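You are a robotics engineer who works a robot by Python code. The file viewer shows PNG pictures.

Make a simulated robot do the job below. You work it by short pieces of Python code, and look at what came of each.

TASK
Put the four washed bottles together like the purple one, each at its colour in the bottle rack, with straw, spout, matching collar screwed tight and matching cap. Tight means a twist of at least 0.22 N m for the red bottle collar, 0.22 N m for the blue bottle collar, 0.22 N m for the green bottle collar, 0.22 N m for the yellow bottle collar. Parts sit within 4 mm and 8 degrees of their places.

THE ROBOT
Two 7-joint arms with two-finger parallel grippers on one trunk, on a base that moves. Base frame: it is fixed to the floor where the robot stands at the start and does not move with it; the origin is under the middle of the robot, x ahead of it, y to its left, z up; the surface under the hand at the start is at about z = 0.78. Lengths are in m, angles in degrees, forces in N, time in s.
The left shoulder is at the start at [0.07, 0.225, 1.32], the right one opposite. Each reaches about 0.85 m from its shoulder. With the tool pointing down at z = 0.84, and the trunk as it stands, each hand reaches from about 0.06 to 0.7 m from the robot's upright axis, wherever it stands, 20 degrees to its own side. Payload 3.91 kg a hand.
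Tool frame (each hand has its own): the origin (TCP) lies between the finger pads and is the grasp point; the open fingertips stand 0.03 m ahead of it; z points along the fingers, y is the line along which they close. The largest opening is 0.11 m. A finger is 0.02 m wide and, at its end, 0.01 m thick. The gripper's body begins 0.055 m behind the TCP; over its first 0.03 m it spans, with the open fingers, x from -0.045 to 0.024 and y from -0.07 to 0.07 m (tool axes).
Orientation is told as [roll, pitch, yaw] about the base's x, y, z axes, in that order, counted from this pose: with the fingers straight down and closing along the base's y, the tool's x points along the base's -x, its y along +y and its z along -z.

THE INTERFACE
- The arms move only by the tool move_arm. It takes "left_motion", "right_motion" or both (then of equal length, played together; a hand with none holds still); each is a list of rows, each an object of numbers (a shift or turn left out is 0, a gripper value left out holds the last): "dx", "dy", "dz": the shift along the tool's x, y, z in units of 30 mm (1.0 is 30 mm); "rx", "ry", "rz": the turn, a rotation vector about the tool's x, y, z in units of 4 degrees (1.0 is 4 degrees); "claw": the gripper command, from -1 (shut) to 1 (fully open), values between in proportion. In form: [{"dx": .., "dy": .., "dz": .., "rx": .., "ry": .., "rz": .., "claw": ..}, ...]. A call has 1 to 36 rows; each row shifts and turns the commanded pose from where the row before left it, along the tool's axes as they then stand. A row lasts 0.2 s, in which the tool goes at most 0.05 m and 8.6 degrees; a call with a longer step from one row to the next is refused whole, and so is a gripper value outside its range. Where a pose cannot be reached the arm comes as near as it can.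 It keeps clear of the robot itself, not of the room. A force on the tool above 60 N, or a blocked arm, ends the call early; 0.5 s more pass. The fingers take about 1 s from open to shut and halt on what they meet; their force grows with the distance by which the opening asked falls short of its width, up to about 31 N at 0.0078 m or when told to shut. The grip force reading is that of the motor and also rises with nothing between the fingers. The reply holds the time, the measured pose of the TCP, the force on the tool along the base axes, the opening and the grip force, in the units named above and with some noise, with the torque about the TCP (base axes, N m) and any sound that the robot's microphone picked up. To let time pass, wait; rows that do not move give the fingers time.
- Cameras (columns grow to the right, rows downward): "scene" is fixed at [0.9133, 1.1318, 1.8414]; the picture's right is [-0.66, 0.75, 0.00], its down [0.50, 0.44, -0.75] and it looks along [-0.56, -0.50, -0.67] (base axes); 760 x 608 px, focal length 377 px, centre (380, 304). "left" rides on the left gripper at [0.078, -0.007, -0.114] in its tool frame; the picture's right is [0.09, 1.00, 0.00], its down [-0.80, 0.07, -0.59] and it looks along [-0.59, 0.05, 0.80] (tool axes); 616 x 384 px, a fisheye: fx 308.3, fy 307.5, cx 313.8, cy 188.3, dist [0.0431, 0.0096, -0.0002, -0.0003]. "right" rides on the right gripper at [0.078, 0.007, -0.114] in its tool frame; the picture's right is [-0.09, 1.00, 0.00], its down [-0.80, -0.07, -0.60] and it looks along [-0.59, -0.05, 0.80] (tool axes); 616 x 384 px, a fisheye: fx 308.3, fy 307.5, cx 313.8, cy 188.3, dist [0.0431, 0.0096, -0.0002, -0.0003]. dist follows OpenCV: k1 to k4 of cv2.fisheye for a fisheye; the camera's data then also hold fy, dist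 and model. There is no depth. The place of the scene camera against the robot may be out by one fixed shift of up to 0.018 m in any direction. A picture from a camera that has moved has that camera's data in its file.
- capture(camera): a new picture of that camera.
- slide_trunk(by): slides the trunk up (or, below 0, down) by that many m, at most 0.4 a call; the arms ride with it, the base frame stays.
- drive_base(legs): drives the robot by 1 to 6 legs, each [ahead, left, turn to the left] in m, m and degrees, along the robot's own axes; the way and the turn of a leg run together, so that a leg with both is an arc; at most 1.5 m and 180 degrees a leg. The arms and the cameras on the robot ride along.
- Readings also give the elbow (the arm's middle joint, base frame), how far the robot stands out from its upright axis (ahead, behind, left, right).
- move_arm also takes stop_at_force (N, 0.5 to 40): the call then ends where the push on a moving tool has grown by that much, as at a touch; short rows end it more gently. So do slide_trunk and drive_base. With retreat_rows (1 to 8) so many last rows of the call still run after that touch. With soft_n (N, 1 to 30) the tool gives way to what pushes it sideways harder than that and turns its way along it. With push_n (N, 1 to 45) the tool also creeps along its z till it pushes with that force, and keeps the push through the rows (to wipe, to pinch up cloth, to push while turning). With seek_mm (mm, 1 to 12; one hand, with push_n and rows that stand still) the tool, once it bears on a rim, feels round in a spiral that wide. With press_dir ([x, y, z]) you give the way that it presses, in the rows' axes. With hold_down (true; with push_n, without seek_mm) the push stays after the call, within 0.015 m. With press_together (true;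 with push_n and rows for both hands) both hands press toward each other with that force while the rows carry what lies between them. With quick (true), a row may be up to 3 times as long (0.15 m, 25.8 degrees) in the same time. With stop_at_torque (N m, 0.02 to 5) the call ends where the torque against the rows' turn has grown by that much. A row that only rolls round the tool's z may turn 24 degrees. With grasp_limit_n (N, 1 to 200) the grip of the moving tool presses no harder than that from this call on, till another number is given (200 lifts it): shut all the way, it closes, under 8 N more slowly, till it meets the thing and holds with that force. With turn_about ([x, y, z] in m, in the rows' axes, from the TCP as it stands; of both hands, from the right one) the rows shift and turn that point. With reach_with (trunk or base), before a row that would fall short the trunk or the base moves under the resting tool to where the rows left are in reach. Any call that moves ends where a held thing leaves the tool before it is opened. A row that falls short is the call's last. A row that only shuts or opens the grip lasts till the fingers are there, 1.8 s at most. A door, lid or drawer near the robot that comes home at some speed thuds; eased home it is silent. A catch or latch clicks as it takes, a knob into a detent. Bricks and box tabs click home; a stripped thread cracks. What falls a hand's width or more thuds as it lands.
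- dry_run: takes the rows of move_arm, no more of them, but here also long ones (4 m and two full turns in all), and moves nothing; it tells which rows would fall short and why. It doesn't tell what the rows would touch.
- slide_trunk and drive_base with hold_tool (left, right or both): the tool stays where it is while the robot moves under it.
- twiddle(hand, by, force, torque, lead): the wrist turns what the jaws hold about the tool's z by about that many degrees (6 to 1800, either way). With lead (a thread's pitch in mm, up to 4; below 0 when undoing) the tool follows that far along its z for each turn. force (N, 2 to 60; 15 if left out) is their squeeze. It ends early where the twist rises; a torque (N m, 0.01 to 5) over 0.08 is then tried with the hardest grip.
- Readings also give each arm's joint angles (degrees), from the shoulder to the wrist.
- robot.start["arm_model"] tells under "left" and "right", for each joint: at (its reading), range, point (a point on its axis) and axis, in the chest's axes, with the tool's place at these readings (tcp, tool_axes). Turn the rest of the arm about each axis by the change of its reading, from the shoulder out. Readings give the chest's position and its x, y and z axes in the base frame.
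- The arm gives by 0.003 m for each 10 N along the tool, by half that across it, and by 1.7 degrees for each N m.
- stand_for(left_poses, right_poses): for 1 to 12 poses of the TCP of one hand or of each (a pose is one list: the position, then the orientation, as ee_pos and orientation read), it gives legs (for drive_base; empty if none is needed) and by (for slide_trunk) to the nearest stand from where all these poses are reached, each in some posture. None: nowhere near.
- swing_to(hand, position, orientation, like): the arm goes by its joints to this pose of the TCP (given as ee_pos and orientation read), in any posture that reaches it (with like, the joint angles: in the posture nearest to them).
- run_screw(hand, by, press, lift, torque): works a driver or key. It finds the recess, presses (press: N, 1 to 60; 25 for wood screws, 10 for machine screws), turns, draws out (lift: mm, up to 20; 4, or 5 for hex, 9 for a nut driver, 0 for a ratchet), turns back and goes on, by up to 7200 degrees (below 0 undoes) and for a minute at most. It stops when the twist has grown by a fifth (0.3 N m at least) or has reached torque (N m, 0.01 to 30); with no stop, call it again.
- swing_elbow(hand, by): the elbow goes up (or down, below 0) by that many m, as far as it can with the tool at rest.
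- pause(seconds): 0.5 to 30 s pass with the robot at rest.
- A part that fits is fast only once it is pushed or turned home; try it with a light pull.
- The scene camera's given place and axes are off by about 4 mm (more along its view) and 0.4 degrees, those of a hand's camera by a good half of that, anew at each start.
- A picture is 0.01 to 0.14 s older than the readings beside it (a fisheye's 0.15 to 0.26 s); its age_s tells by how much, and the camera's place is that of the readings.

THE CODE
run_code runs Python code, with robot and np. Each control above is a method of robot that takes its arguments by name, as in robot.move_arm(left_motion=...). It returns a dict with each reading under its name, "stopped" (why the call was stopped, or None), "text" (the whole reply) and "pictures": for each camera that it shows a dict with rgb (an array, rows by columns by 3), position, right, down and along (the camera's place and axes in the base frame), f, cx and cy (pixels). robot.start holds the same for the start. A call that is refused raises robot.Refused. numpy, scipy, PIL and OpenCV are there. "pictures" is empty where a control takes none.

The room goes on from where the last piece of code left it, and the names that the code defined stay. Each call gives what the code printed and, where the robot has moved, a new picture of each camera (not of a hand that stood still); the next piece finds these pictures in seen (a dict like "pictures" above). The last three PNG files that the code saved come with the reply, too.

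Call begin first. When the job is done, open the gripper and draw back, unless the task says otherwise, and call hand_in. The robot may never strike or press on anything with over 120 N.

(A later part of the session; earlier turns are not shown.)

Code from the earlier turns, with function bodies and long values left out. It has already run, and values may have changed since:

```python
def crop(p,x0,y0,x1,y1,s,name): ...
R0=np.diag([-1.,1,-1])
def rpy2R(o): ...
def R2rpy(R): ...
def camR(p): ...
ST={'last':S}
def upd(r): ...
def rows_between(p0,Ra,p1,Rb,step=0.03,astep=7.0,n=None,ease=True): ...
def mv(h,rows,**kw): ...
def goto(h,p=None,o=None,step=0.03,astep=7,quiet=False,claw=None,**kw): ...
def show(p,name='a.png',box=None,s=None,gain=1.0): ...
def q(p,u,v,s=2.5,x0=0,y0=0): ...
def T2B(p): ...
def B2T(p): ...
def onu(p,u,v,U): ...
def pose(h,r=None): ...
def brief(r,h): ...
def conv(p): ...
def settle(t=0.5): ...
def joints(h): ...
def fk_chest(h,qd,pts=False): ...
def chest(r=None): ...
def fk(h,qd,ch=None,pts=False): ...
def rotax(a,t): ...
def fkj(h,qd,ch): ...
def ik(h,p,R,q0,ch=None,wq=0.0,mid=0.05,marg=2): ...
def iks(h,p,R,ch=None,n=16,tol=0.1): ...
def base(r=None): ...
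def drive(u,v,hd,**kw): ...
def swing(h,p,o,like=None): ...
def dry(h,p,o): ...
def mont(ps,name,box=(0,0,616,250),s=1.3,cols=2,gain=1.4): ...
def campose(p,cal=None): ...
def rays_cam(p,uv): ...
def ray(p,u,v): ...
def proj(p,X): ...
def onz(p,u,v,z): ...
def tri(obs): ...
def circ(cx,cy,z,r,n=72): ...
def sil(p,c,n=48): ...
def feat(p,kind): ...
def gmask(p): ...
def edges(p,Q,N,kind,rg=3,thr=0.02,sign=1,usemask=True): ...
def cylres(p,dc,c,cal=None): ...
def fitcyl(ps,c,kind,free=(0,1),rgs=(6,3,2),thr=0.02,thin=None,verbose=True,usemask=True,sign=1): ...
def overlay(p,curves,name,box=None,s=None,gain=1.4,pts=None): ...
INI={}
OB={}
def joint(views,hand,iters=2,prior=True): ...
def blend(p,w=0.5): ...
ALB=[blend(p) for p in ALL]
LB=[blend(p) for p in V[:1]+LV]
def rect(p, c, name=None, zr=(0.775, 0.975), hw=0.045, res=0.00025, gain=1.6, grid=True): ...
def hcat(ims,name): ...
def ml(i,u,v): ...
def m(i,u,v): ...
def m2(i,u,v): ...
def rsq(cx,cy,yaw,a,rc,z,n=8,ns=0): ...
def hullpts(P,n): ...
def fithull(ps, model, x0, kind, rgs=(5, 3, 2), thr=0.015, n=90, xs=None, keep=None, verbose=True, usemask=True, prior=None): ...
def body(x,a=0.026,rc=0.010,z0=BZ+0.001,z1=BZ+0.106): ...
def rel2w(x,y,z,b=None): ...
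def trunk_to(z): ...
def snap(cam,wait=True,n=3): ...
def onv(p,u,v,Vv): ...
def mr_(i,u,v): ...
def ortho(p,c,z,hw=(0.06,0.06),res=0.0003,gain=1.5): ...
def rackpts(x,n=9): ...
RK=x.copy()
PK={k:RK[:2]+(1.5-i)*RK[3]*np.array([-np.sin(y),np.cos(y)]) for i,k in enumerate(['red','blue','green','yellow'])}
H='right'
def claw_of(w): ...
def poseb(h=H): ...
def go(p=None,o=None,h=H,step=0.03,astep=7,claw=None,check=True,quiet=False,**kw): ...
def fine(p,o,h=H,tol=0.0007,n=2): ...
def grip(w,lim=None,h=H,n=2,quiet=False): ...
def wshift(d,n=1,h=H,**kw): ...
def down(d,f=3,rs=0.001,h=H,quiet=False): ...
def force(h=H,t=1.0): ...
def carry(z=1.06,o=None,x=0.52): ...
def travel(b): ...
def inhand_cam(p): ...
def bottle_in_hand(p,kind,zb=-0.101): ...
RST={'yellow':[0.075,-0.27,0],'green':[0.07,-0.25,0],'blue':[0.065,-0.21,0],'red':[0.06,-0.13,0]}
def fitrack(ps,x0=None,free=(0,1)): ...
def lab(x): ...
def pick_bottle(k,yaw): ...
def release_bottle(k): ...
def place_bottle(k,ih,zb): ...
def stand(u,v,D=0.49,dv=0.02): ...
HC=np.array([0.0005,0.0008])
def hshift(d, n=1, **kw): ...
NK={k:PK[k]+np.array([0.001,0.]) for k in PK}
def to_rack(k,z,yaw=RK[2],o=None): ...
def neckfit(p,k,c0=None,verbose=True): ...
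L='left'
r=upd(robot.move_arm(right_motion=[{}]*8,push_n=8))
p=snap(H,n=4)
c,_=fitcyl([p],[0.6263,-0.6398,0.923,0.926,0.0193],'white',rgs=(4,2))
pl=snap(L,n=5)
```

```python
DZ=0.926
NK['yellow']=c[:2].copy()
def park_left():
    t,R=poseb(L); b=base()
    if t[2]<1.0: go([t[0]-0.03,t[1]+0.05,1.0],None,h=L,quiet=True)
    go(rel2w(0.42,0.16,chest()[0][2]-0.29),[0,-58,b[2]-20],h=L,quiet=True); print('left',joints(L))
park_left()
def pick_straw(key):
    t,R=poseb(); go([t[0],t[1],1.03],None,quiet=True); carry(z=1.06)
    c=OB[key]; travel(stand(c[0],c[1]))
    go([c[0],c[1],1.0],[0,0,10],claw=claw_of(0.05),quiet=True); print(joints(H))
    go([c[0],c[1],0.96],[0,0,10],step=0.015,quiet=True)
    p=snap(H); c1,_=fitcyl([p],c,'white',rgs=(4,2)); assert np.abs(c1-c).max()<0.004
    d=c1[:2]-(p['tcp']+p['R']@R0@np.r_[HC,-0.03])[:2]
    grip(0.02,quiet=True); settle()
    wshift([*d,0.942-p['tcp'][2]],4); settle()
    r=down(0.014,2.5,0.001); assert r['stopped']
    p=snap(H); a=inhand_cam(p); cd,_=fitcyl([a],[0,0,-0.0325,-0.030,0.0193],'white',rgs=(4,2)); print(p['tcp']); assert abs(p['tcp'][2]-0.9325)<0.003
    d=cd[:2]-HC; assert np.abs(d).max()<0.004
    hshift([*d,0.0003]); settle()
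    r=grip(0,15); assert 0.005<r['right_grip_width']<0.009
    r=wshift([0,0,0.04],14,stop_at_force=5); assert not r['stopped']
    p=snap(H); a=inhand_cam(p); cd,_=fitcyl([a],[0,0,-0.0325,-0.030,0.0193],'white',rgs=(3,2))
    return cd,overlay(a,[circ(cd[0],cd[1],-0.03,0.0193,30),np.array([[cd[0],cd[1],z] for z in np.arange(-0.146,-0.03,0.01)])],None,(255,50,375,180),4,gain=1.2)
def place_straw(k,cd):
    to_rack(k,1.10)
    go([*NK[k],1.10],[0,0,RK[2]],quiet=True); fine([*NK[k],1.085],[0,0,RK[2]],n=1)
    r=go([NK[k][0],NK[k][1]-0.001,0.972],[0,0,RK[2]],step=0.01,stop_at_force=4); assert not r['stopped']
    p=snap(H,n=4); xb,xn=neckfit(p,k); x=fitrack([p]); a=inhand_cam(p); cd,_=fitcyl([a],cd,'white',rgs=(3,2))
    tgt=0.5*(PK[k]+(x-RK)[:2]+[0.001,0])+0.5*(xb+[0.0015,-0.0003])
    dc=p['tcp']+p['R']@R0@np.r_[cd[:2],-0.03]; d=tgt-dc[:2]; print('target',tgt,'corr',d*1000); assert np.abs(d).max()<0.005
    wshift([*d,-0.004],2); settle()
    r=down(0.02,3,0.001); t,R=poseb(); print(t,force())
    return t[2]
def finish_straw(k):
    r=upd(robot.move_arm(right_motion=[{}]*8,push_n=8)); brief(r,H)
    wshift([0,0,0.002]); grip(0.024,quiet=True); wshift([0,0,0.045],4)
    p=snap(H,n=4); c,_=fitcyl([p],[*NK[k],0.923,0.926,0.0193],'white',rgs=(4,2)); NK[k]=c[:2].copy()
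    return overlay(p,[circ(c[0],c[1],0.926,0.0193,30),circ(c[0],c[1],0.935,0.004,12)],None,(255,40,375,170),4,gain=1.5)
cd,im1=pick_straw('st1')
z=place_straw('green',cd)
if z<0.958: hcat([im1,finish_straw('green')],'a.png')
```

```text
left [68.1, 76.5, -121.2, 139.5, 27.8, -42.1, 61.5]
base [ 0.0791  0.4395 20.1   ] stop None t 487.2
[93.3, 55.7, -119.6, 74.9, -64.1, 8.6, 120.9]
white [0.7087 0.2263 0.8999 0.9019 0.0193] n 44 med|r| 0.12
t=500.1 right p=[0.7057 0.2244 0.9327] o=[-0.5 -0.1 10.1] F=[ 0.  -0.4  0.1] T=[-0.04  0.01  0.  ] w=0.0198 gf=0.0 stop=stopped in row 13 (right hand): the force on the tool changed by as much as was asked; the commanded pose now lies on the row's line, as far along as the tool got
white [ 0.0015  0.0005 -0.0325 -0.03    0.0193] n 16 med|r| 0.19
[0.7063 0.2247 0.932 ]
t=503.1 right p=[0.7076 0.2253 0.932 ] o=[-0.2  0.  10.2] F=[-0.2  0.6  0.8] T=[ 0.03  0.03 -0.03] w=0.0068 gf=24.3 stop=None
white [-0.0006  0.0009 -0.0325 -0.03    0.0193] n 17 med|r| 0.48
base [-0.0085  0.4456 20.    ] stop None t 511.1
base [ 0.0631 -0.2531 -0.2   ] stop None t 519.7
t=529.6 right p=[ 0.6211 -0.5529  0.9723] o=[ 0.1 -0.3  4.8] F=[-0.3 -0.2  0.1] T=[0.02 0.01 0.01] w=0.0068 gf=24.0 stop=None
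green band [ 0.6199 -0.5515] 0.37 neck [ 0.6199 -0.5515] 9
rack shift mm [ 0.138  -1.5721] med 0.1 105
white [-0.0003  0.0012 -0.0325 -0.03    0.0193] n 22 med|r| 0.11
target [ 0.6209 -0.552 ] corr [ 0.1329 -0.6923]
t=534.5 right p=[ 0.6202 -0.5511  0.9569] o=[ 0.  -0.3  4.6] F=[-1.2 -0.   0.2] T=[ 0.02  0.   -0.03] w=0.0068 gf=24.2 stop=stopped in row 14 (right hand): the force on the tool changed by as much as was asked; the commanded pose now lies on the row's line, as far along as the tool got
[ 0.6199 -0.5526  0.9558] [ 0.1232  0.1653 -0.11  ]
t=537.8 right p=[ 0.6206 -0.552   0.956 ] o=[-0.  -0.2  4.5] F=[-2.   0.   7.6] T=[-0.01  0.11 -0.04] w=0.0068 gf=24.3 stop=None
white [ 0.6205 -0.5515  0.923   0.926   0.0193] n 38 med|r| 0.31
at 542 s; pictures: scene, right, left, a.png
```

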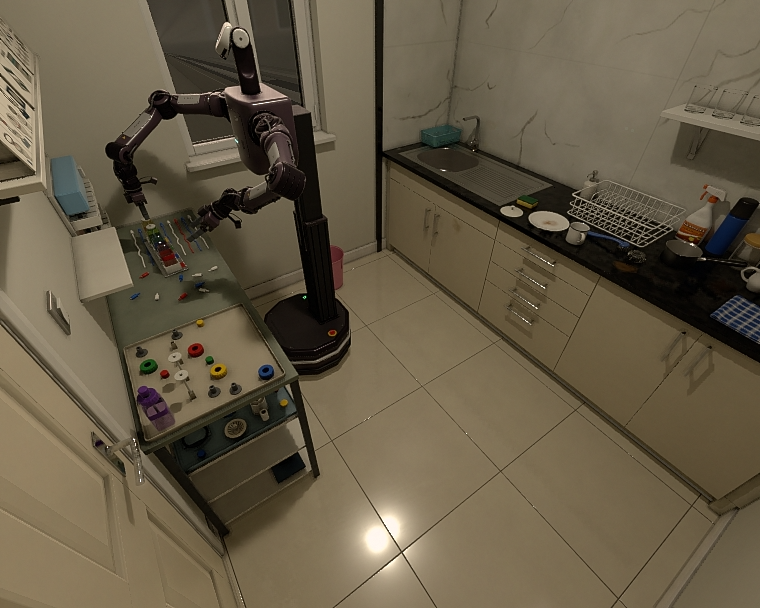

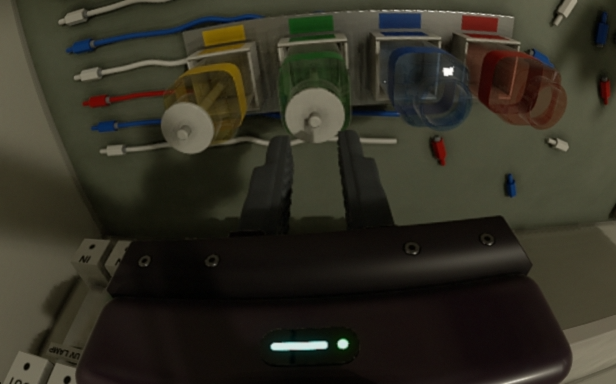

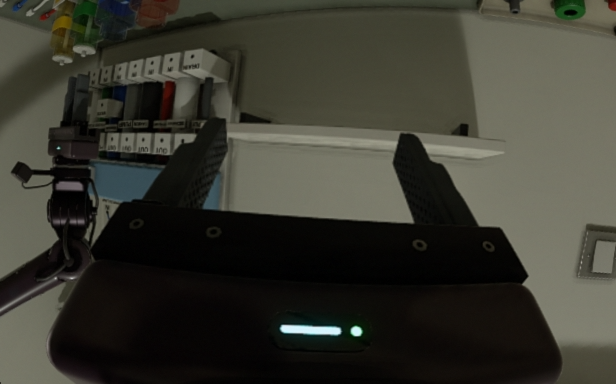

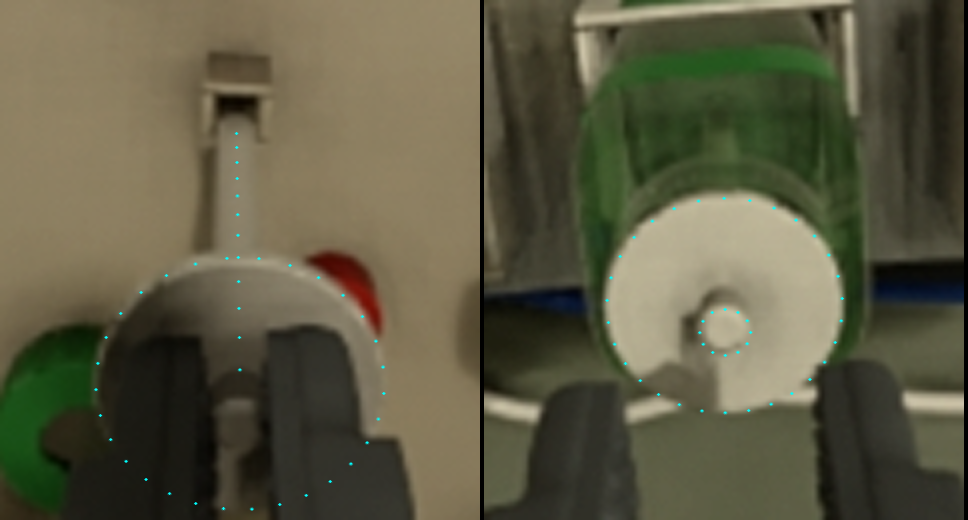

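```python
ims=[]
for key,k in (('st2','blue'),('st3','red')):
    cd,im1=pick_straw(key); ims.append(im1)
    z=place_straw(k,cd)
    if z<0.958: ims.append(finish_straw(k))
    else: print('high',z); break
hcat(ims,'a.png'); print(NK)
```

```text
base [ 0.0822  0.5099 19.5   ] stop None t 551.0
[90.8, 52.7, -117.5, 73.5, -64.2, 8.0, 122.1]
white [0.7084 0.3113 0.8998 0.9018 0.0193] n 32 med|r| 0.17
t=562.8 right p=[0.7069 0.3101 0.9322] o=[ 0.1 -0.1 10. ] F=[-0.1 -0.1  0.2] T=[ 0.01 -0.01 -0.03] w=0.0197 gf=0.1 stop=stopped in row 14 (right hand): the force on the tool changed by as much as was asked; the commanded pose now lies on the row's line, as far along as the tool got
white [ 0.0016  0.0003 -0.0325 -0.03    0.0193] n 9 med|r| 0.17
[0.7065 0.3101 0.9323]
t=566.2 right p=[0.7073 0.3106 0.9324] o=[-0.   0.1 10.1] F=[-0.5  0.1 -0.5] T=[ 0.    0.   -0.02] w=0.0067 gf=24.4 stop=None
white [-0.0008  0.001  -0.0325 -0.03    0.0193] n 10 med|r| 0.19
base [-0.0094  0.5103 19.6   ] stop None t 574.1
base [ 0.0745 -0.2188  0.5   ] stop None t 582.3
t=590.8 right p=[ 0.6126 -0.4639  0.9718] o=[-0.1  0.1  4.1] F=[ 0.7  0.5 -0.7] T=[-0.    0.01  0.01] w=0.0066 gf=24.3 stop=None
blue band [ 0.6124 -0.4604] 0.34 neck [ 0.6124 -0.4604] 9
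rack shift mm [-0.2406  0.1162] med 0.19 95
white [-0.0014  0.0011 -0.0325 -0.03    0.0193] n 24 med|r| 0.2
target [ 0.6135 -0.4609] corr [2.1741 1.8415]
t=596.0 right p=[ 0.6138 -0.4601  0.9577] o=[-0.1  0.1  4.1] F=[-0.2 -0.5 -0.5] T=[ 0.   -0.04 -0.01] w=0.0066 gf=24.3 stop=stopped in row 14 (right hand): the force on the tool changed by as much as was asked; the commanded pose now lies on the row's line, as far along as the tool got
[ 0.6146 -0.4602  0.957 ] [-0.4151  0.1322 -0.26  ]
t=599.2 right p=[ 0.6139 -0.4603  0.9573] o=[-0.1  0.   4.1] F=[-1.6 -1.   7.4] T=[0.06 0.01 0.04] w=0.0067 gf=24.2 stop=None
white [ 0.6139 -0.46    0.923   0.926   0.0193] n 42 med|r| 0.32
base [ 0.062   0.6041 21.6   ] stop None t 613.2
[94.3, 54.3, -122.5, 72.7, -62.6, 10.8, 121.6]
white [0.7074 0.3966 0.9005 0.9025 0.0193] n 37 med|r| 0.14
t=625.9 right p=[0.7073 0.3962 0.9318] o=[-0.4 -0.2  9.9] F=[0.7 0.7 1.4] T=[0.02 0.01 0.02] w=0.0197 gf=0.0 stop=stopped in row 13 (right hand): the force on the tool changed by as much as was asked; the commanded pose now lies on the row's line, as far along as the tool got
no edges
[0.707  0.3964 0.932 ]
t=629.0 right p=[0.7074 0.3962 0.9327] o=[-0.3  0.  10. ] F=[ 0.3 -0.5  0.4] T=[-0.01 -0.    0.01] w=0.0069 gf=24.4 stop=None
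no edges
base [-0.0227  0.6067 21.3   ] stop None t 637.1
base [ 0.0485 -0.1412 -0.8   ] stop None t 646.3
t=655.3 right p=[ 0.6067 -0.3732  0.9713] o=[-0.2  0.   4. ] F=[-0.1  0.1 -0.3] T=[-0.01  0.02 -0.02] w=0.0068 gf=24.8 stop=None
red band [ 0.6061 -0.3714] 0.42 neck [ 0.6061 -0.3714] 9
rack shift mm [-0.6101  0.4465] med 0.2 92
white [-0.0002  0.0011 -0.0325 -0.03    0.0193] n 23 med|r| 0.14
target [ 0.6068 -0.3715] corr [0.9713 0.2951]
t=660.1 right p=[ 0.6078 -0.3711  0.9567] o=[-0.2  0.   4. ] F=[-0.9  0.8 -0.1] T=[-0.02  0.    0.02] w=0.0068 gf=24.3 stop=stopped in row 13 (right hand): the force on the tool changed by as much as was asked; the commanded pose now lies on the row's line, as far along as the tool got
[ 0.6076 -0.3722  0.957 ] [-0.1336  0.0797 -0.01  ]
t=663.4 right p=[ 0.6075 -0.3711  0.9563] o=[-0.2 -0.1  4. ] F=[ 0.2 -0.7  7.9] T=[0.01 0.04 0.  ] w=0.0068 gf=24.6 stop=None
white [ 0.6072 -0.3711  0.923   0.926   0.0193] n 36 med|r| 0.33
{'red': array([ 0.6072, -0.3711]), 'blue': array([ 0.6139, -0.46  ]), 'green': array([ 0.6205, -0.5515]), 'yellow': array([ 0.6266, -0.6407])}
at 667 s; pictures: scene, right, left, a.png
```

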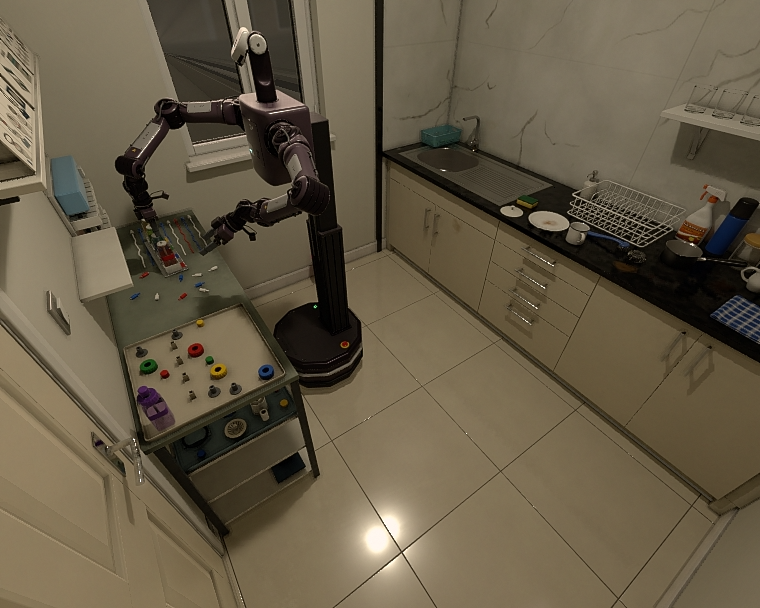

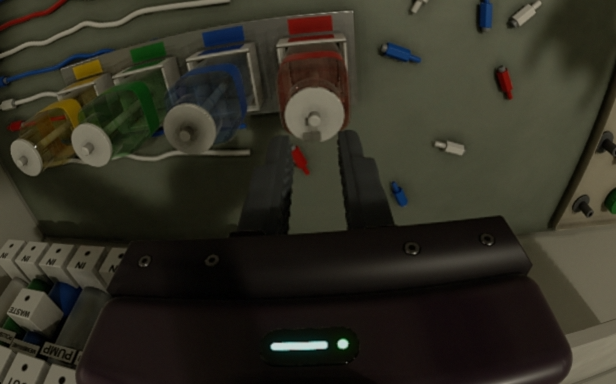

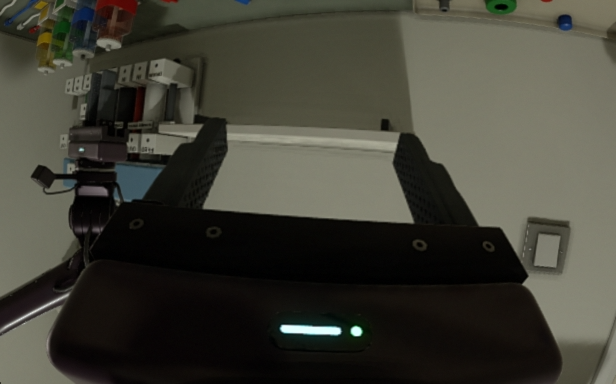

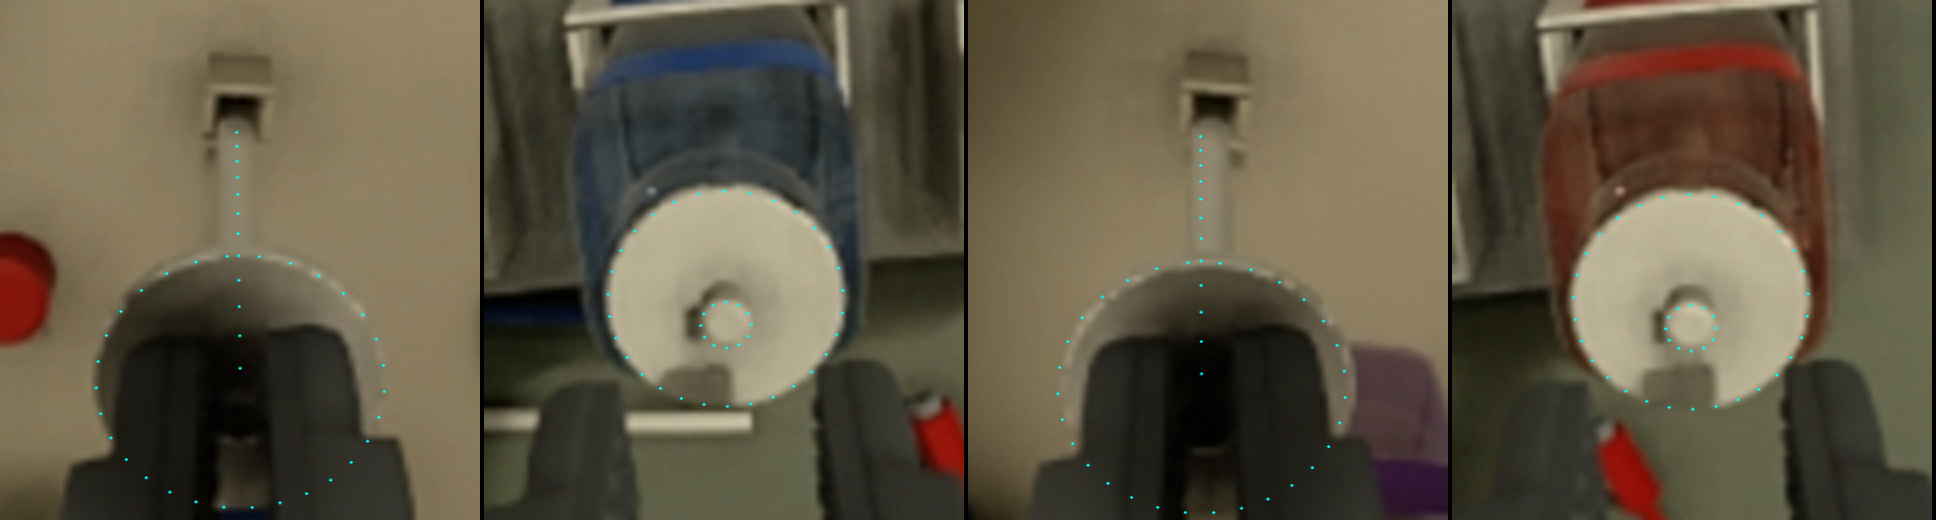

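```python
SP={}
for k in ('sp0','sp1','sp2','sp3'):
    c0=INI[k]
    vs=[p for p in ALB+LB[3:6] if 10<proj(p,[c0[0],c0[1],0.79])[1]<215 and 20<proj(p,[c0[0],c0[1],0.79])[0]<596]
    c,_=fitcyl(vs,[c0[0],c0[1],0.785,0.788,0.018],'blue',free=(0,1,4),rgs=(6,3,2),thr=0.015); SP[k]=c
hcat([rect(LB[4],SP['sp2'],zr=(0.775,0.83),hw=0.03,res=0.0001,gain=1.8),rect(LB[4],SP['sp3'],zr=(0.775,0.83),hw=0.03,res=0.0001,gain=1.8)],'a.png')
hcat([rect(LB[4],OB['col_yellow'],zr=(0.775,0.83),hw=0.035,res=0.0001,gain=1.5),rect(LB[3],OB['cap_red'],zr=(0.775,0.83),hw=0.03,res=0.0001,gain=1.5)],'b.png')
```

```text
blue [0.6894 0.0816 0.785  0.788  0.0176] n 595 med|r| 0.39
blue [0.8145 0.1009 0.785  0.788  0.0172] n 315 med|r| 0.44
blue [0.645  0.4165 0.785  0.788  0.0172] n 539 med|r| 0.34
blue [0.5836 0.4445 0.785  0.788  0.0173] n 402 med|r| 0.35
at 667 s; pictures: a.png, b.png
```

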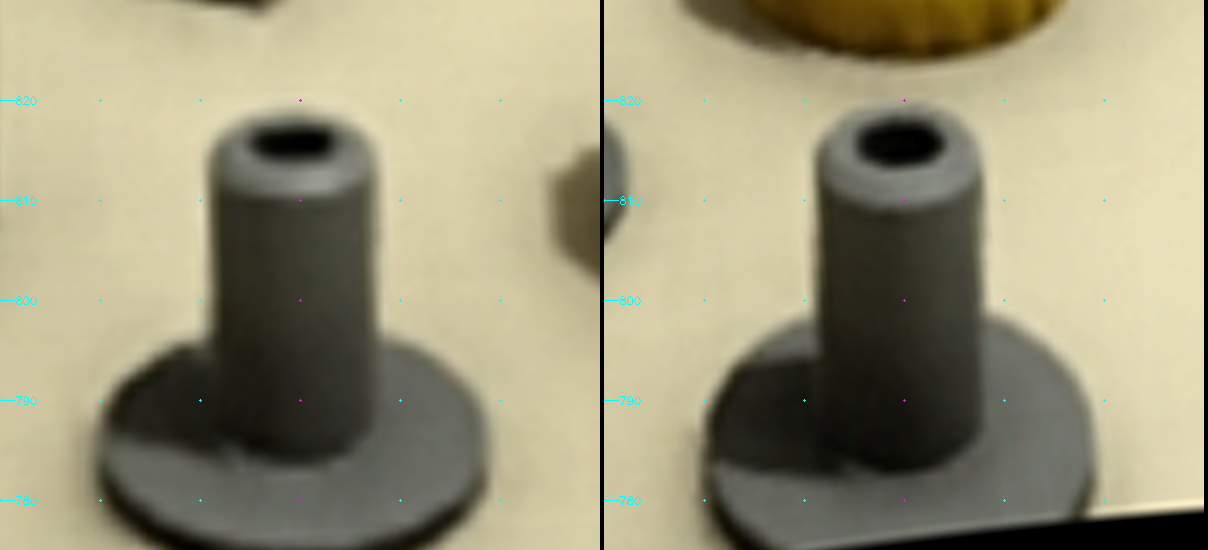

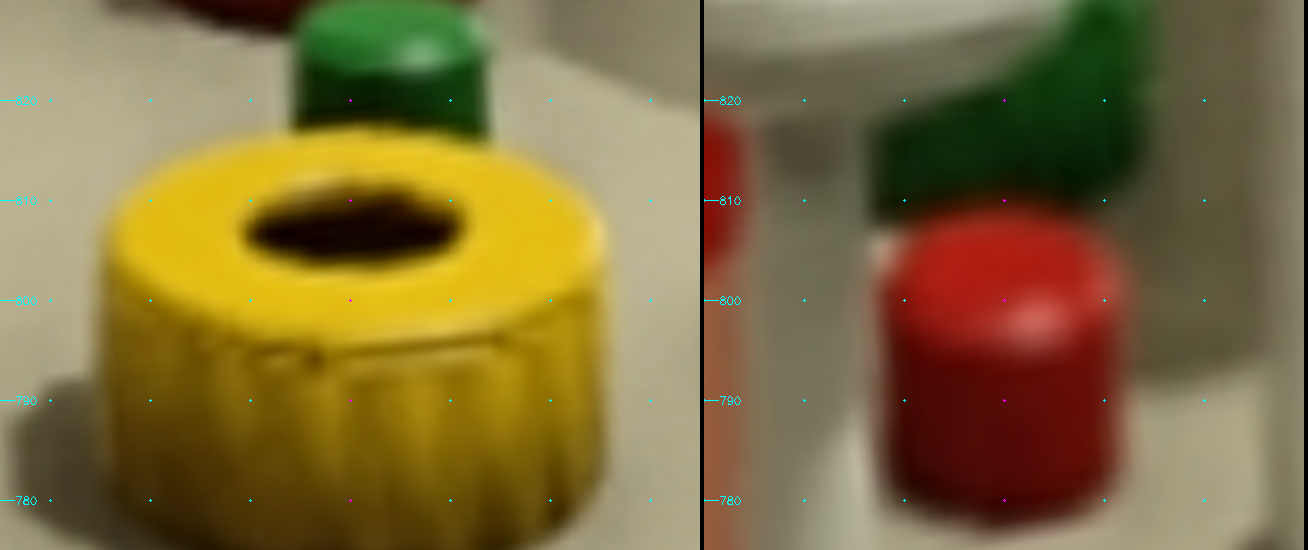

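```python
TZ=0.7845
def to_tray(c,zh,yaw,w,pitch=0,D=0.49,zc=1.04):
    t,R=poseb()
    if t[2]<zc-0.02: go([t[0],t[1],zc],None,quiet=True)
    carry(z=zc); travel(stand(c[0],c[1],D))
    go([c[0],c[1],1.0],[0,pitch,yaw],claw=claw_of(w),quiet=True)
    r=go([c[0],c[1],zh],[0,pitch,yaw],step=0.025,quiet=True); print(joints(H))
t,R=poseb(); go([t[0],t[1],1.10],None,quiet=True); trunk_to(1.30); print(poseb()[0],pose(L)[0])
c=SP['sp3'].copy(); c[2:]=[TZ,TZ+0.002,0.0192]
to_tray(c,0.86,10,0.05)
p=snap(H); c1,_=fitcyl([p],c,'dark',rgs=(5,3,2)); ch,_=fitcyl([p],[c1[0],c1[1],0.8157,0.8157,0.0045],'dark',free=(0,1,4),rgs=(3,2))
overlay(p,[circ(c1[0],c1[1],c1[3],0.0192,30),circ(c1[0],c1[1],0.8157,0.0045,12)],'a.png',(245,50,385,180),6,gain=1.5)
```

```text
[ 0.6081 -0.3716  1.0252] [0.4648 0.0147 1.0143]
base [0.0166 0.6776 0.1   ] stop None t 679.0
[85.6, 28.3, -120.2, 65.7, -58.5, 8.7, 120.9]
dark [0.5844 0.4445 0.7845 0.7865 0.0192] n 38 med|r| 0.35
dark [0.5851 0.4447 0.8157 0.8157 0.0045] n 48 med|r| 0.08
at 684 s; pictures: scene, right, left, a.png
```

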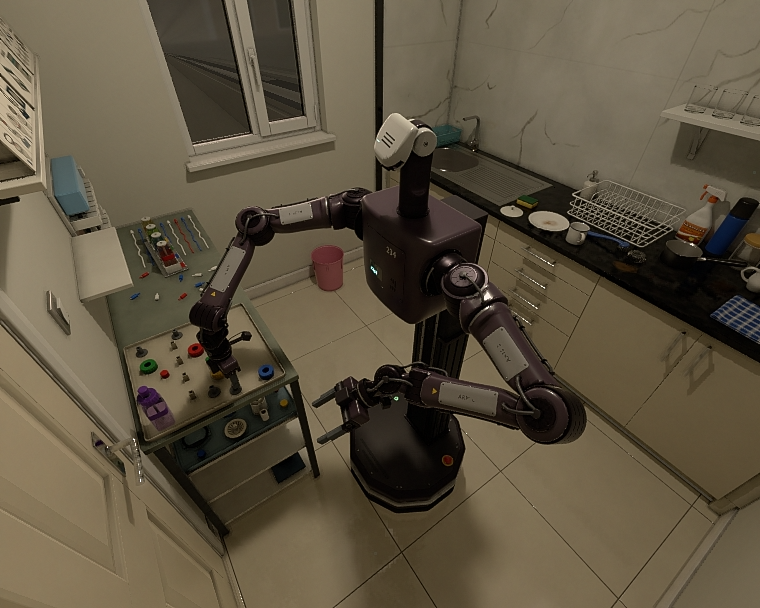

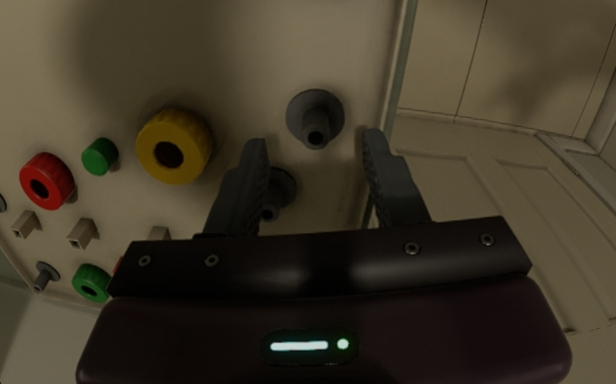

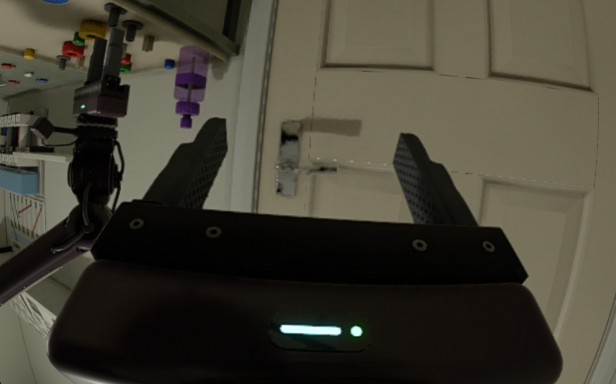

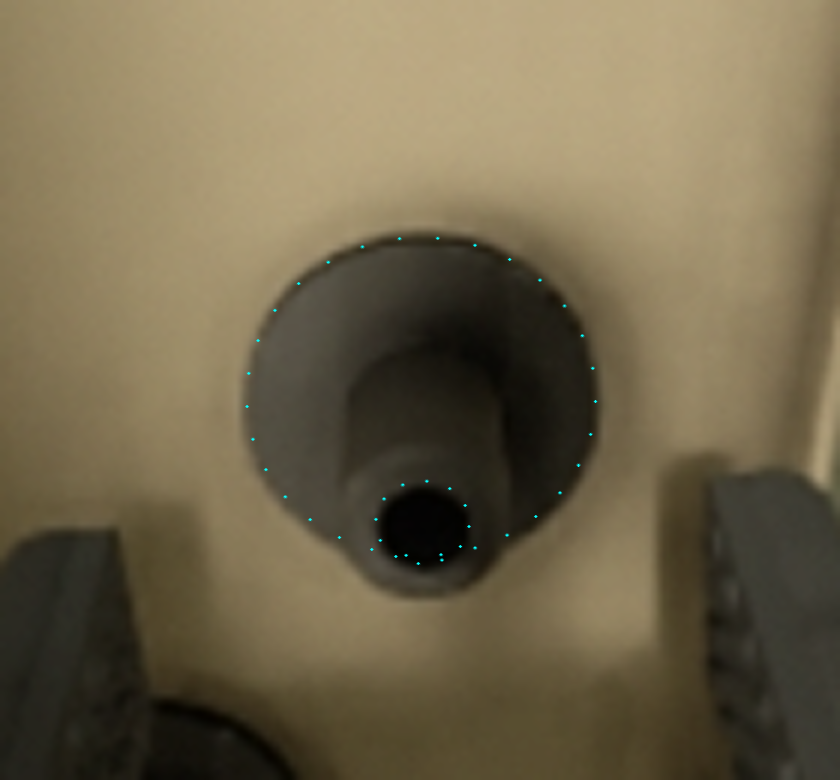

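```python
def hand_axis(p,z=-0.03): return p['tcp']+p['R']@R0@np.r_[HC,z]
def grasp_spout(p,c1):
    d=c1[:2]-hand_axis(p)[:2]
    grip(0.027,quiet=True); settle()
    wshift([*d,0]); settle()
    r=wshift([0,0,0.825-p['tcp'][2]],8,stop_at_force=4); assert not r['stopped']; settle()
    r=down(0.014,2.5,0.001); assert r['stopped']
    p=snap(H); a=inhand_cam(p); print(p['tcp'])
    ch,_=fitcyl([a],[0,0,-0.0008,-0.0008,0.0045],'dark',free=(0,1),rgs=(5,3,2))
    d=ch[:2]-HC; assert np.abs(d).max()<0.004
    hshift([*d,0.0003]); settle()
    r=grip(0,15); assert 0.013<r['right_grip_width']<0.018
    r=wshift([0,0,0.04],5); 
    p=snap(H,n=4); a=inhand_cam(p)
    ch,_=fitcyl([a],[0,0,-0.001,-0.001,0.0045],'dark',free=(0,1),rgs=(4,2),thr=0.01,usemask=False)
    cf,_=fitcyl([a],[0,0,-0.0325,-0.0303,0.0192],'dark',rgs=(4,2))
    return ch,cf,overlay(a,[circ(cf[0],cf[1],-0.0303,0.0192,30),circ(ch[0],ch[1],-0.001,0.0045,12)],None,(255,90,375,220),5,gain=1.8)
ch,cf,im=grasp_spout(p,(c1+ch)/2); hcat([im],'a.png')
```

```text
t=691.4 right p=[0.5857 0.4457 0.818 ] o=[-0.3  0.2 10.1] F=[ 0.3  0.1 -0.3] T=[ 0.05 -0.03 -0.03] w=0.0267 gf=0.0 stop=stopped in row 8 (right hand): the force on the tool changed by as much as was asked; the commanded pose now lies on the row's line, as far along as the tool got
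[0.5851 0.4449 0.8181]
dark [-0.0008  0.0008 -0.0008 -0.0008  0.0045] n 39 med|r| 0.19
t=694.6 right p=[0.5845 0.4441 0.8195] o=[-0.1  0.1 10.1] F=[ 0.2 -1.   2.8] T=[-0.04 -0.02  0.  ] w=0.0161 gf=12.7 stop=None
dark [ 0.0001  0.0008 -0.001  -0.001   0.0045] n 22 med|r| 0.06
dark [ 0.0009 -0.0005 -0.0325 -0.0303  0.0192] n 12 med|r| 0.66
at 697 s; pictures: scene, right, a.png
```

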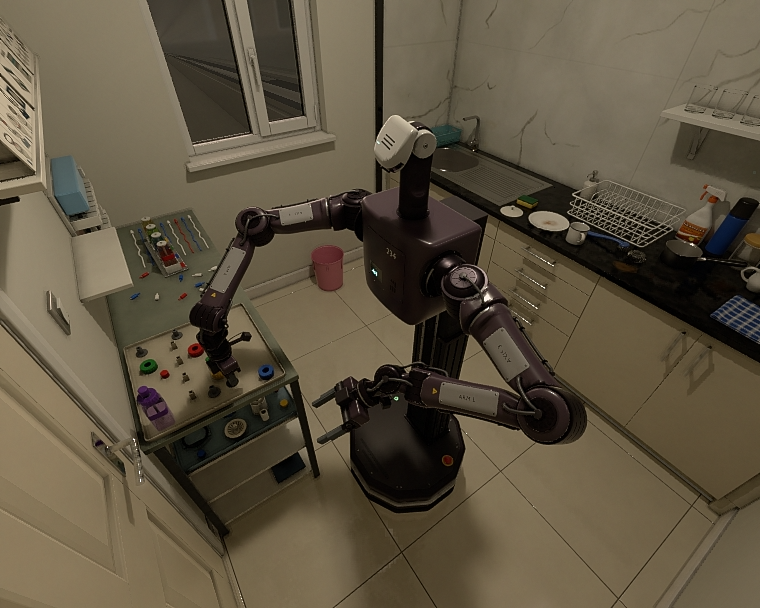

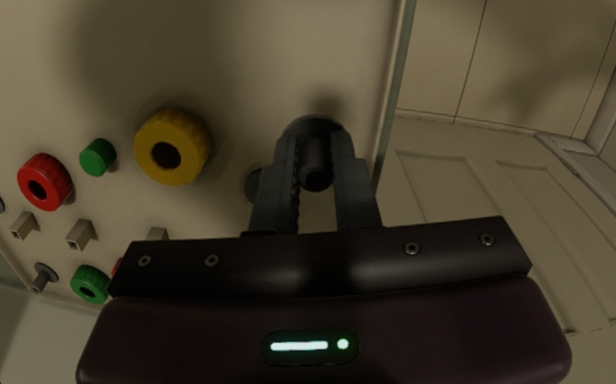

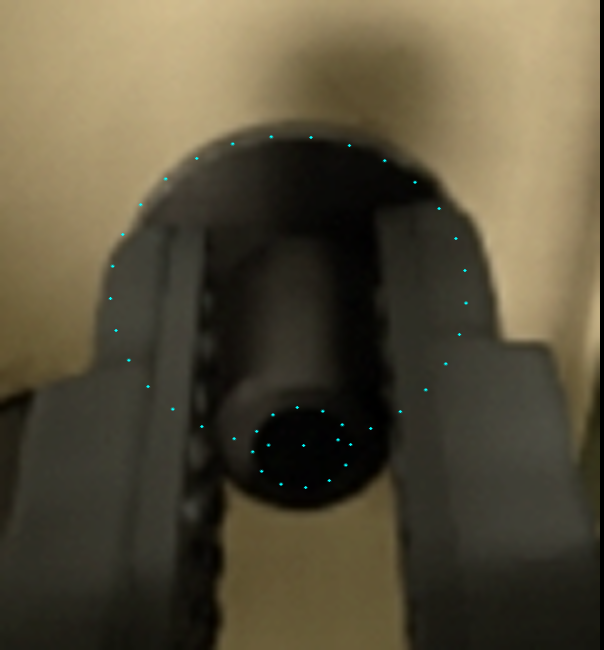

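```python
def to_rack(k,z,o=None):
    t,R=poseb(); go([t[0],t[1],z],None,quiet=True)
    if t[0]>0.70: b=base(); drive(b[0]-(t[0]-0.62),b[1],b[2])
    o=[0,0,RK[2]] if o is None else o
    carry(z=z,o=[o[0],o[1],base()[2]+o[2]]); travel(RST[k])
def near_keep(c0,lim=0.3):
    def kp(p,Q,N):
        d=proj(p,[c0[0],c0[1],0.95])-proj(p,[c0[0],c0[1],0.90]); d/=np.linalg.norm(d); return N@d<lim
    return kp
def cylpts(x,z0,z1,r): return np.r_[circ(x[0],x[1],z0,r,48),circ(x[0],x[1],z1,r,48)]
def diskfit(p,k,rowmax=112):
    kp=near_keep(NK[k])
    x,e,ob=fithull([p],lambda x:cylpts(x,0.923,0.926,0.0193),NK[k],'white',rgs=(4,2),keep=lambda p,Q,N:kp(p,Q,N)&(Q[:,1]<rowmax+np.abs(Q[:,0]-315)*0.25))
    return x
k='yellow'
to_rack(k,1.04)
go([NK[k][0],NK[k][1]-0.0008,1.03],[0,0,RK[2]],quiet=True); go([NK[k][0],NK[k][1]-0.0008,0.995],[0,0,RK[2]],step=0.01)
p=snap(H,n=4); x=diskfit(p,k); a=inhand_cam(p)
cf,e,ob=fithull([a],lambda x:cylpts(x,-0.0337,-0.0303,0.0192),[0.0003,0.0008],'dark',rgs=(2,2),keep=lambda p,Q,N:Q[:,1]<130,usemask=False)
sp=p['tcp']+p['R']@R0@np.r_[cf,-0.0337]; print('spout',sp,'disk',x)
overlay(p,[circ(*x,0.926,0.0193,30),circ(*x,0.935,0.004,12),circ(*sp,0.0192,30)],'a.png',(255,60,375,190),6,gain=1.6)
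```

```text
base [ 0.0758 -0.299  -0.2   ] stop None t 706.9
t=710.8 right p=[ 0.6267 -0.6402  0.9951] o=[ 0.1 -0.2  4.5] F=[-0.   0.4 -0.2] T=[ 0.06 -0.02  0.01] w=0.016 gf=13.2 stop=None
white [ 0.6263 -0.6403] n 48 med|r| 0.26
dark [0.0006 0.0007] n 28 med|r| 0.12
spout [ 0.6272 -0.6398  0.9614] disk [ 0.6263 -0.6403]
at 711 s; pictures: scene, right, left, a.png
```

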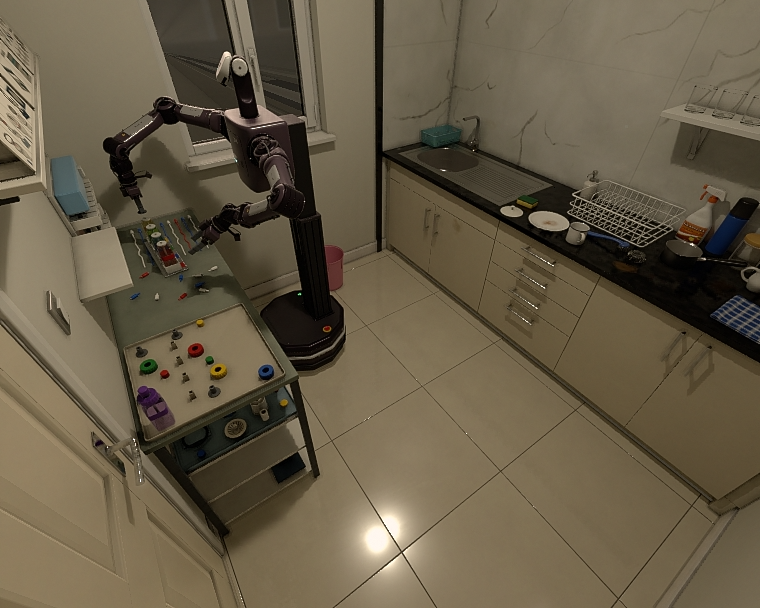

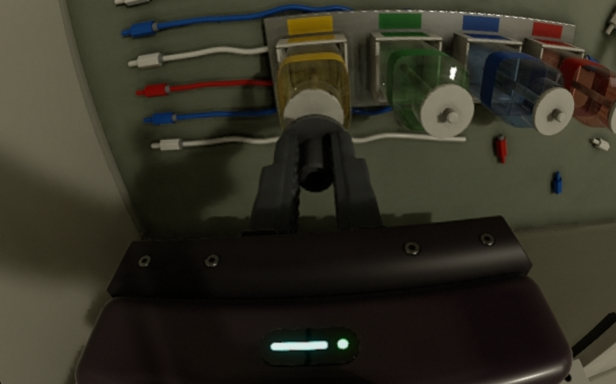

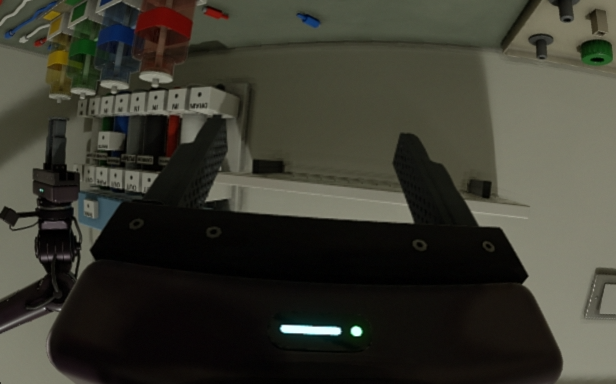

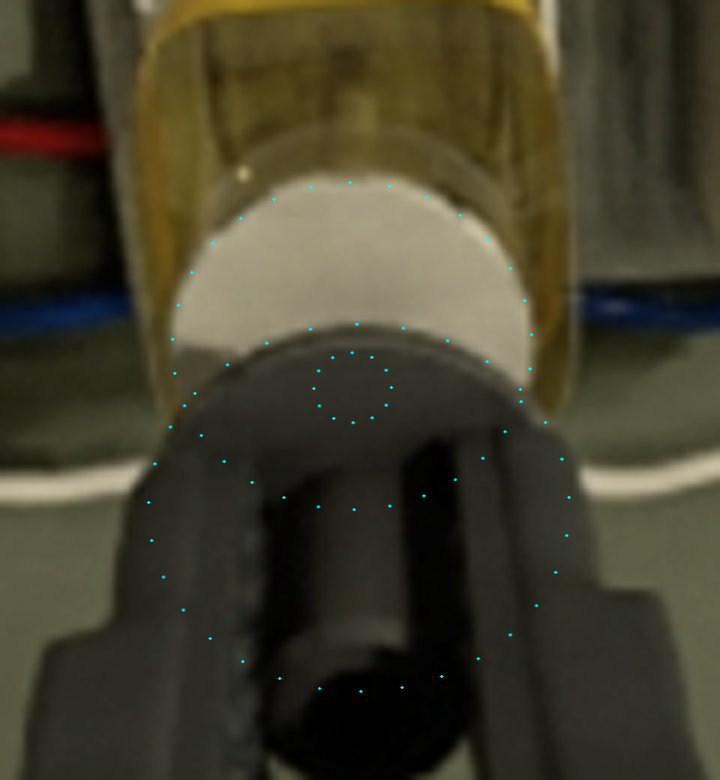

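```python
def align_spout(k,cf,z,zb=-0.0337):
    p=snap(H,n=4); x=diskfit(p,k); sp=p['tcp']+p['R']@R0@np.r_[cf,zb]; d=x-sp[:2]; print('err mm',d*1000,'z',p['tcp'][2]); assert np.abs(d).max()<0.004
    wshift([*d,z-p['tcp'][2]],max(1,int(abs(z-p['tcp'][2])/0.005))); settle(); return p
align_spout(k,cf,0.975); p=align_spout(k,cf,0.973)
r=down(0.02,3,0.001); t,R=poseb(); print(t,force())
p=snap(H,n=4); overlay(p,[],'a.png',(255,60,375,190),6,gain=1.6)
```

```text
white [ 0.6262 -0.6403] n 48 med|r| 0.28
err mm [-0.9308 -0.4275] z 0.9952322425400898
white [ 0.6256 -0.6405] n 32 med|r| 0.44
err mm [ 0.0251 -0.2504] z 0.9747761341693305
t=718.3 right p=[ 0.6255 -0.6417  0.9615] o=[ 0.1 -0.2  4.5] F=[-0.2 -0.1  0.2] T=[0.01 0.01 0.04] w=0.016 gf=13.3 stop=stopped in row 14 (right hand): the force on the tool changed by as much as was asked; the commanded pose now lies on the row's line, as far along as the tool got
[ 0.6252 -0.6413  0.9613] [ 0.0794  0.2161 -0.11  ]
at 720 s; pictures: scene, right, a.png
```

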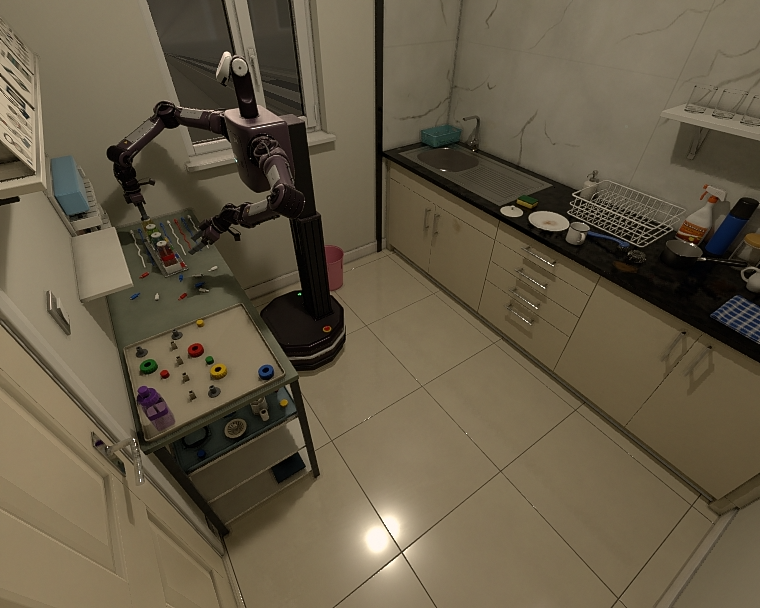

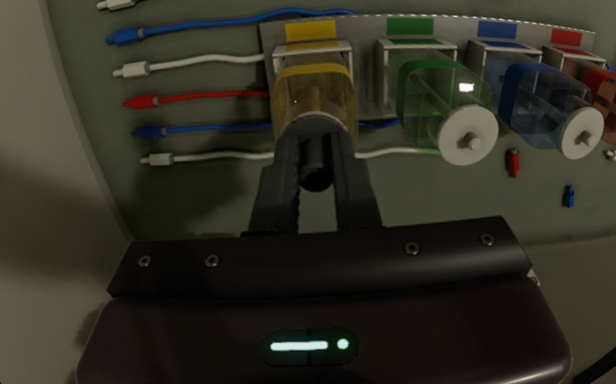

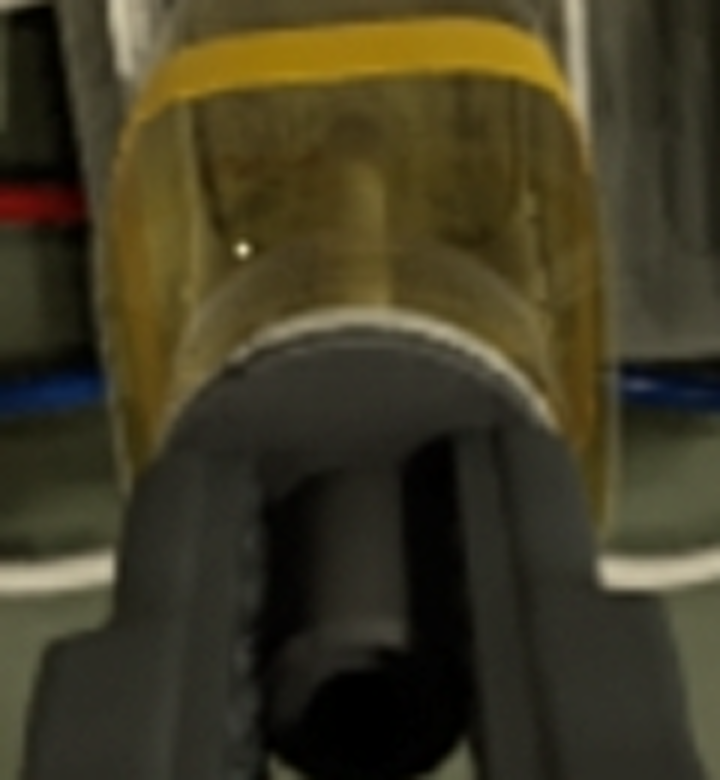

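```python
def extra(r): return [l for l in r['text'].split('\n') if not l.startswith(('left_','right_','left joints','right joints','chest','robot','stands','trunk','time'))]
def finish_spout(k,push=True):
    if push:
        r=upd(robot.move_arm(right_motion=[{}]*8,push_n=10)); brief(r,H); print(extra(r))
        wshift([0,0,0.0025])
    grip(0.032,quiet=True); wshift([0,0,0.055],5)
    p=snap(H,n=4); ch,_=fitcyl([p],[*NK[k],0.9575,0.9575,0.0045],'dark',free=(0,1),rgs=(4,2),thr=0.01,usemask=False)
    return overlay(p,[circ(ch[0],ch[1],0.9295,0.0192,30),circ(ch[0],ch[1],0.9575,0.0045,12)],None,(255,40,375,170),4,gain=1.6)
def do_spout(key,k):
    c=SP[key].copy(); c[2:]=[TZ,TZ+0.003,0.0192]
    to_tray(c,0.86,10,0.05)
    p=snap(H); ch,_=fitcyl([p],[c[0],c[1],0.8157,0.8157,0.0045],'dark',free=(0,1),rgs=(4,3,2)); c1,_=fitcyl([p],[ch[0],ch[1],*c[2:]],'dark',rgs=(2,2))
    assert np.abs(ch[:2]-c[:2]).max()<0.003 and np.abs(c1[:2]-ch[:2]).max()<0.002
    ch,cf,im=grasp_spout(p,(c1+ch)/2)
    to_rack(k,1.04)
    go([NK[k][0],NK[k][1]-0.0008,1.03],[0,0,RK[2]],quiet=True); go([NK[k][0],NK[k][1]-0.0008,0.995],[0,0,RK[2]],step=0.01,quiet=True)
    p=snap(H,n=4); a=inhand_cam(p)
    cf,e,ob=fithull([a],lambda x:cylpts(x,-0.0337,-0.0303,0.0192),[0.0005,0.0008],'dark',rgs=(3,2),keep=lambda p,Q,N:Q[:,1]<130,usemask=False)
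    align_spout(k,cf,0.976); align_spout(k,cf,0.973)
    r=down(0.02,3,0.001); t,R=poseb(); print(t,force())
    assert t[2]<0.9635
    return finish_spout(k)
ims=[finish_spout('yellow')]
try:
    ims.append(do_spout('sp2','green')); ims.append(do_spout('sp0','blue'))
finally: hcat(ims,'a.png')
```

```text
t=722.1 right p=[ 0.6262 -0.6419  0.9609] o=[-0.1 -0.4  4.3] F=[-0.4 -0.8 10.1] T=[-0.02  0.01 -0.05] w=0.016 gf=12.7 stop=None
[]
dark [ 0.6278 -0.6402  0.9575  0.9575  0.0045] n 48 med|r| 0.11
base [0.0463 0.6589 9.5   ] stop None t 736.5
[88.2, 40.5, -124.3, 68.3, -55.7, 10.8, 121.5]
dark [0.6471 0.417  0.8157 0.8157 0.0045] n 48 med|r| 0.14
dark [0.6466 0.4168 0.7845 0.7875 0.0192] n 44 med|r| 0.55
t=749.7 right p=[0.6457 0.4149 0.8178] o=[-0.1  0.   9.9] F=[-0.4  0.3 -0.2] T=[-0.01 -0.   -0.02] w=0.0268 gf=0.1 stop=stopped in row 11 (right hand): the force on the tool changed by as much as was asked; the commanded pose now lies on the row's line, as far along as the tool got
[0.646  0.415  0.8176]
dark [-0.0011  0.0017 -0.0008 -0.0008  0.0045] n 48 med|r| 0.19
t=752.9 right p=[0.6436 0.4156 0.8183] o=[ 0.2 -0.2  9.9] F=[ 0.1 -0.4 -0.8] T=[ 0.   -0.04  0.01] w=0.0161 gf=13.0 stop=None
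dark [ 0.0007  0.0009 -0.001  -0.001   0.0045] n 29 med|r| 0.11
dark [ 0.0009  0.0007 -0.0325 -0.0303  0.0192] n 14 med|r| 0.1
base [ 0.0699 -0.243  -0.6   ] stop None t 765.6
dark [0.0011 0.0006] n 25 med|r| 0.18
white [ 0.6211 -0.5517] n 48 med|r| 0.3
err mm [-1.8747 -0.5845] z 0.9945540290300032
white [ 0.6206 -0.5511] n 32 med|r| 0.3
err mm [ 0.3433 -0.003 ] z 0.9752808746267326
t=777.6 right p=[ 0.6193 -0.5517  0.9612] o=[-0.1 -0.2  4.1] F=[-0.6  0.9  0.1] T=[-0.02 -0.   -0.01] w=0.0161 gf=13.0 stop=stopped in row 16 (right hand): the force on the tool changed by as much as was asked; the commanded pose now lies on the row's line, as far along as the tool got
[ 0.6198 -0.5514  0.9605] [-0.0968 -0.0658  0.09  ]
t=780.8 right p=[ 0.619  -0.5506  0.9594] o=[-0.1 -0.2  3.9] F=[-0.1 -1.1  9.5] T=[ 0.01  0.04 -0.04] w=0.0159 gf=12.6 stop=None
[]
dark [ 0.621  -0.5502  0.9575  0.9575  0.0045] n 48 med|r| 0.07
base [ 0.0589  0.2832 19.7   ] stop None t 792.6
[87.8, 47.8, -125.1, 68.2, -54.5, 11.4, 123.9]
dark [0.6888 0.0815 0.8157 0.8157 0.0045] n 48 med|r| 0.09
dark [0.6883 0.0813 0.7845 0.7875 0.0192] n 43 med|r| 0.51
t=806.1 right p=[0.6882 0.0816 0.8174] o=[-0.1 -0.3 10. ] F=[ 0.  -0.9  0.1] T=[ 0.    0.   -0.06] w=0.027 gf=0.1 stop=stopped in row 9 (right hand): the force on the tool changed by as much as was asked; the commanded pose now lies on the row's line, as far along as the tool got
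[0.6887 0.0827 0.8178]
dark [-0.0003  0.0004 -0.0008 -0.0008  0.0045] n 39 med|r| 0.09
t=809.2 right p=[0.6861 0.0813 0.8181] o=[-0.1 -0.1 10. ] F=[0.  0.  1.3] T=[-0.01  0.03  0.02] w=0.0165 gf=13.6 stop=None
dark [ 0.0006  0.0009 -0.001  -0.001   0.0045] n 27 med|r| 0.09
dark [ 0.0005  0.0009 -0.0325 -0.0303  0.0192] n 12 med|r| 0.07
base [ 0.0626 -0.217  -0.1   ] stop None t 820.9
dark [0.001  0.0007] n 26 med|r| 0.15
white [ 0.6143 -0.4597] n 46 med|r| 0.34
err mm [-0.6557  0.6872] z 0.9940888117961006
white [ 0.6143 -0.4598] n 35 med|r| 0.29
err mm [-0.3206  0.4251] z 0.9757218717041574
t=832.1 right p=[ 0.6134 -0.4592  0.96  ] o=[0.2 0.1 4.5] F=[-0.9 -0.   0. ] T=[ 0.03  0.01 -0.04] w=0.0165 gf=13.8 stop=stopped in row 17 (right hand): the force on the tool changed by as much as was asked; the commanded pose now lies on the row's line, as far along as the tool got
[ 0.6138 -0.4595  0.9602] [ 0.0584 -0.0677 -0.14  ]
t=835.5 right p=[ 0.6138 -0.4591  0.9592] o=[ 0.1 -0.1  4.5] F=[-1.4 -1.7 10.1] T=[-0.08  0.01 -0.02] w=0.0165 gf=13.9 stop=None
[]
dark [ 0.6142 -0.4588  0.9575  0.9575  0.0045] n 48 med|r| 0.09
at 840 s; pictures: scene, right, left, a.png
```

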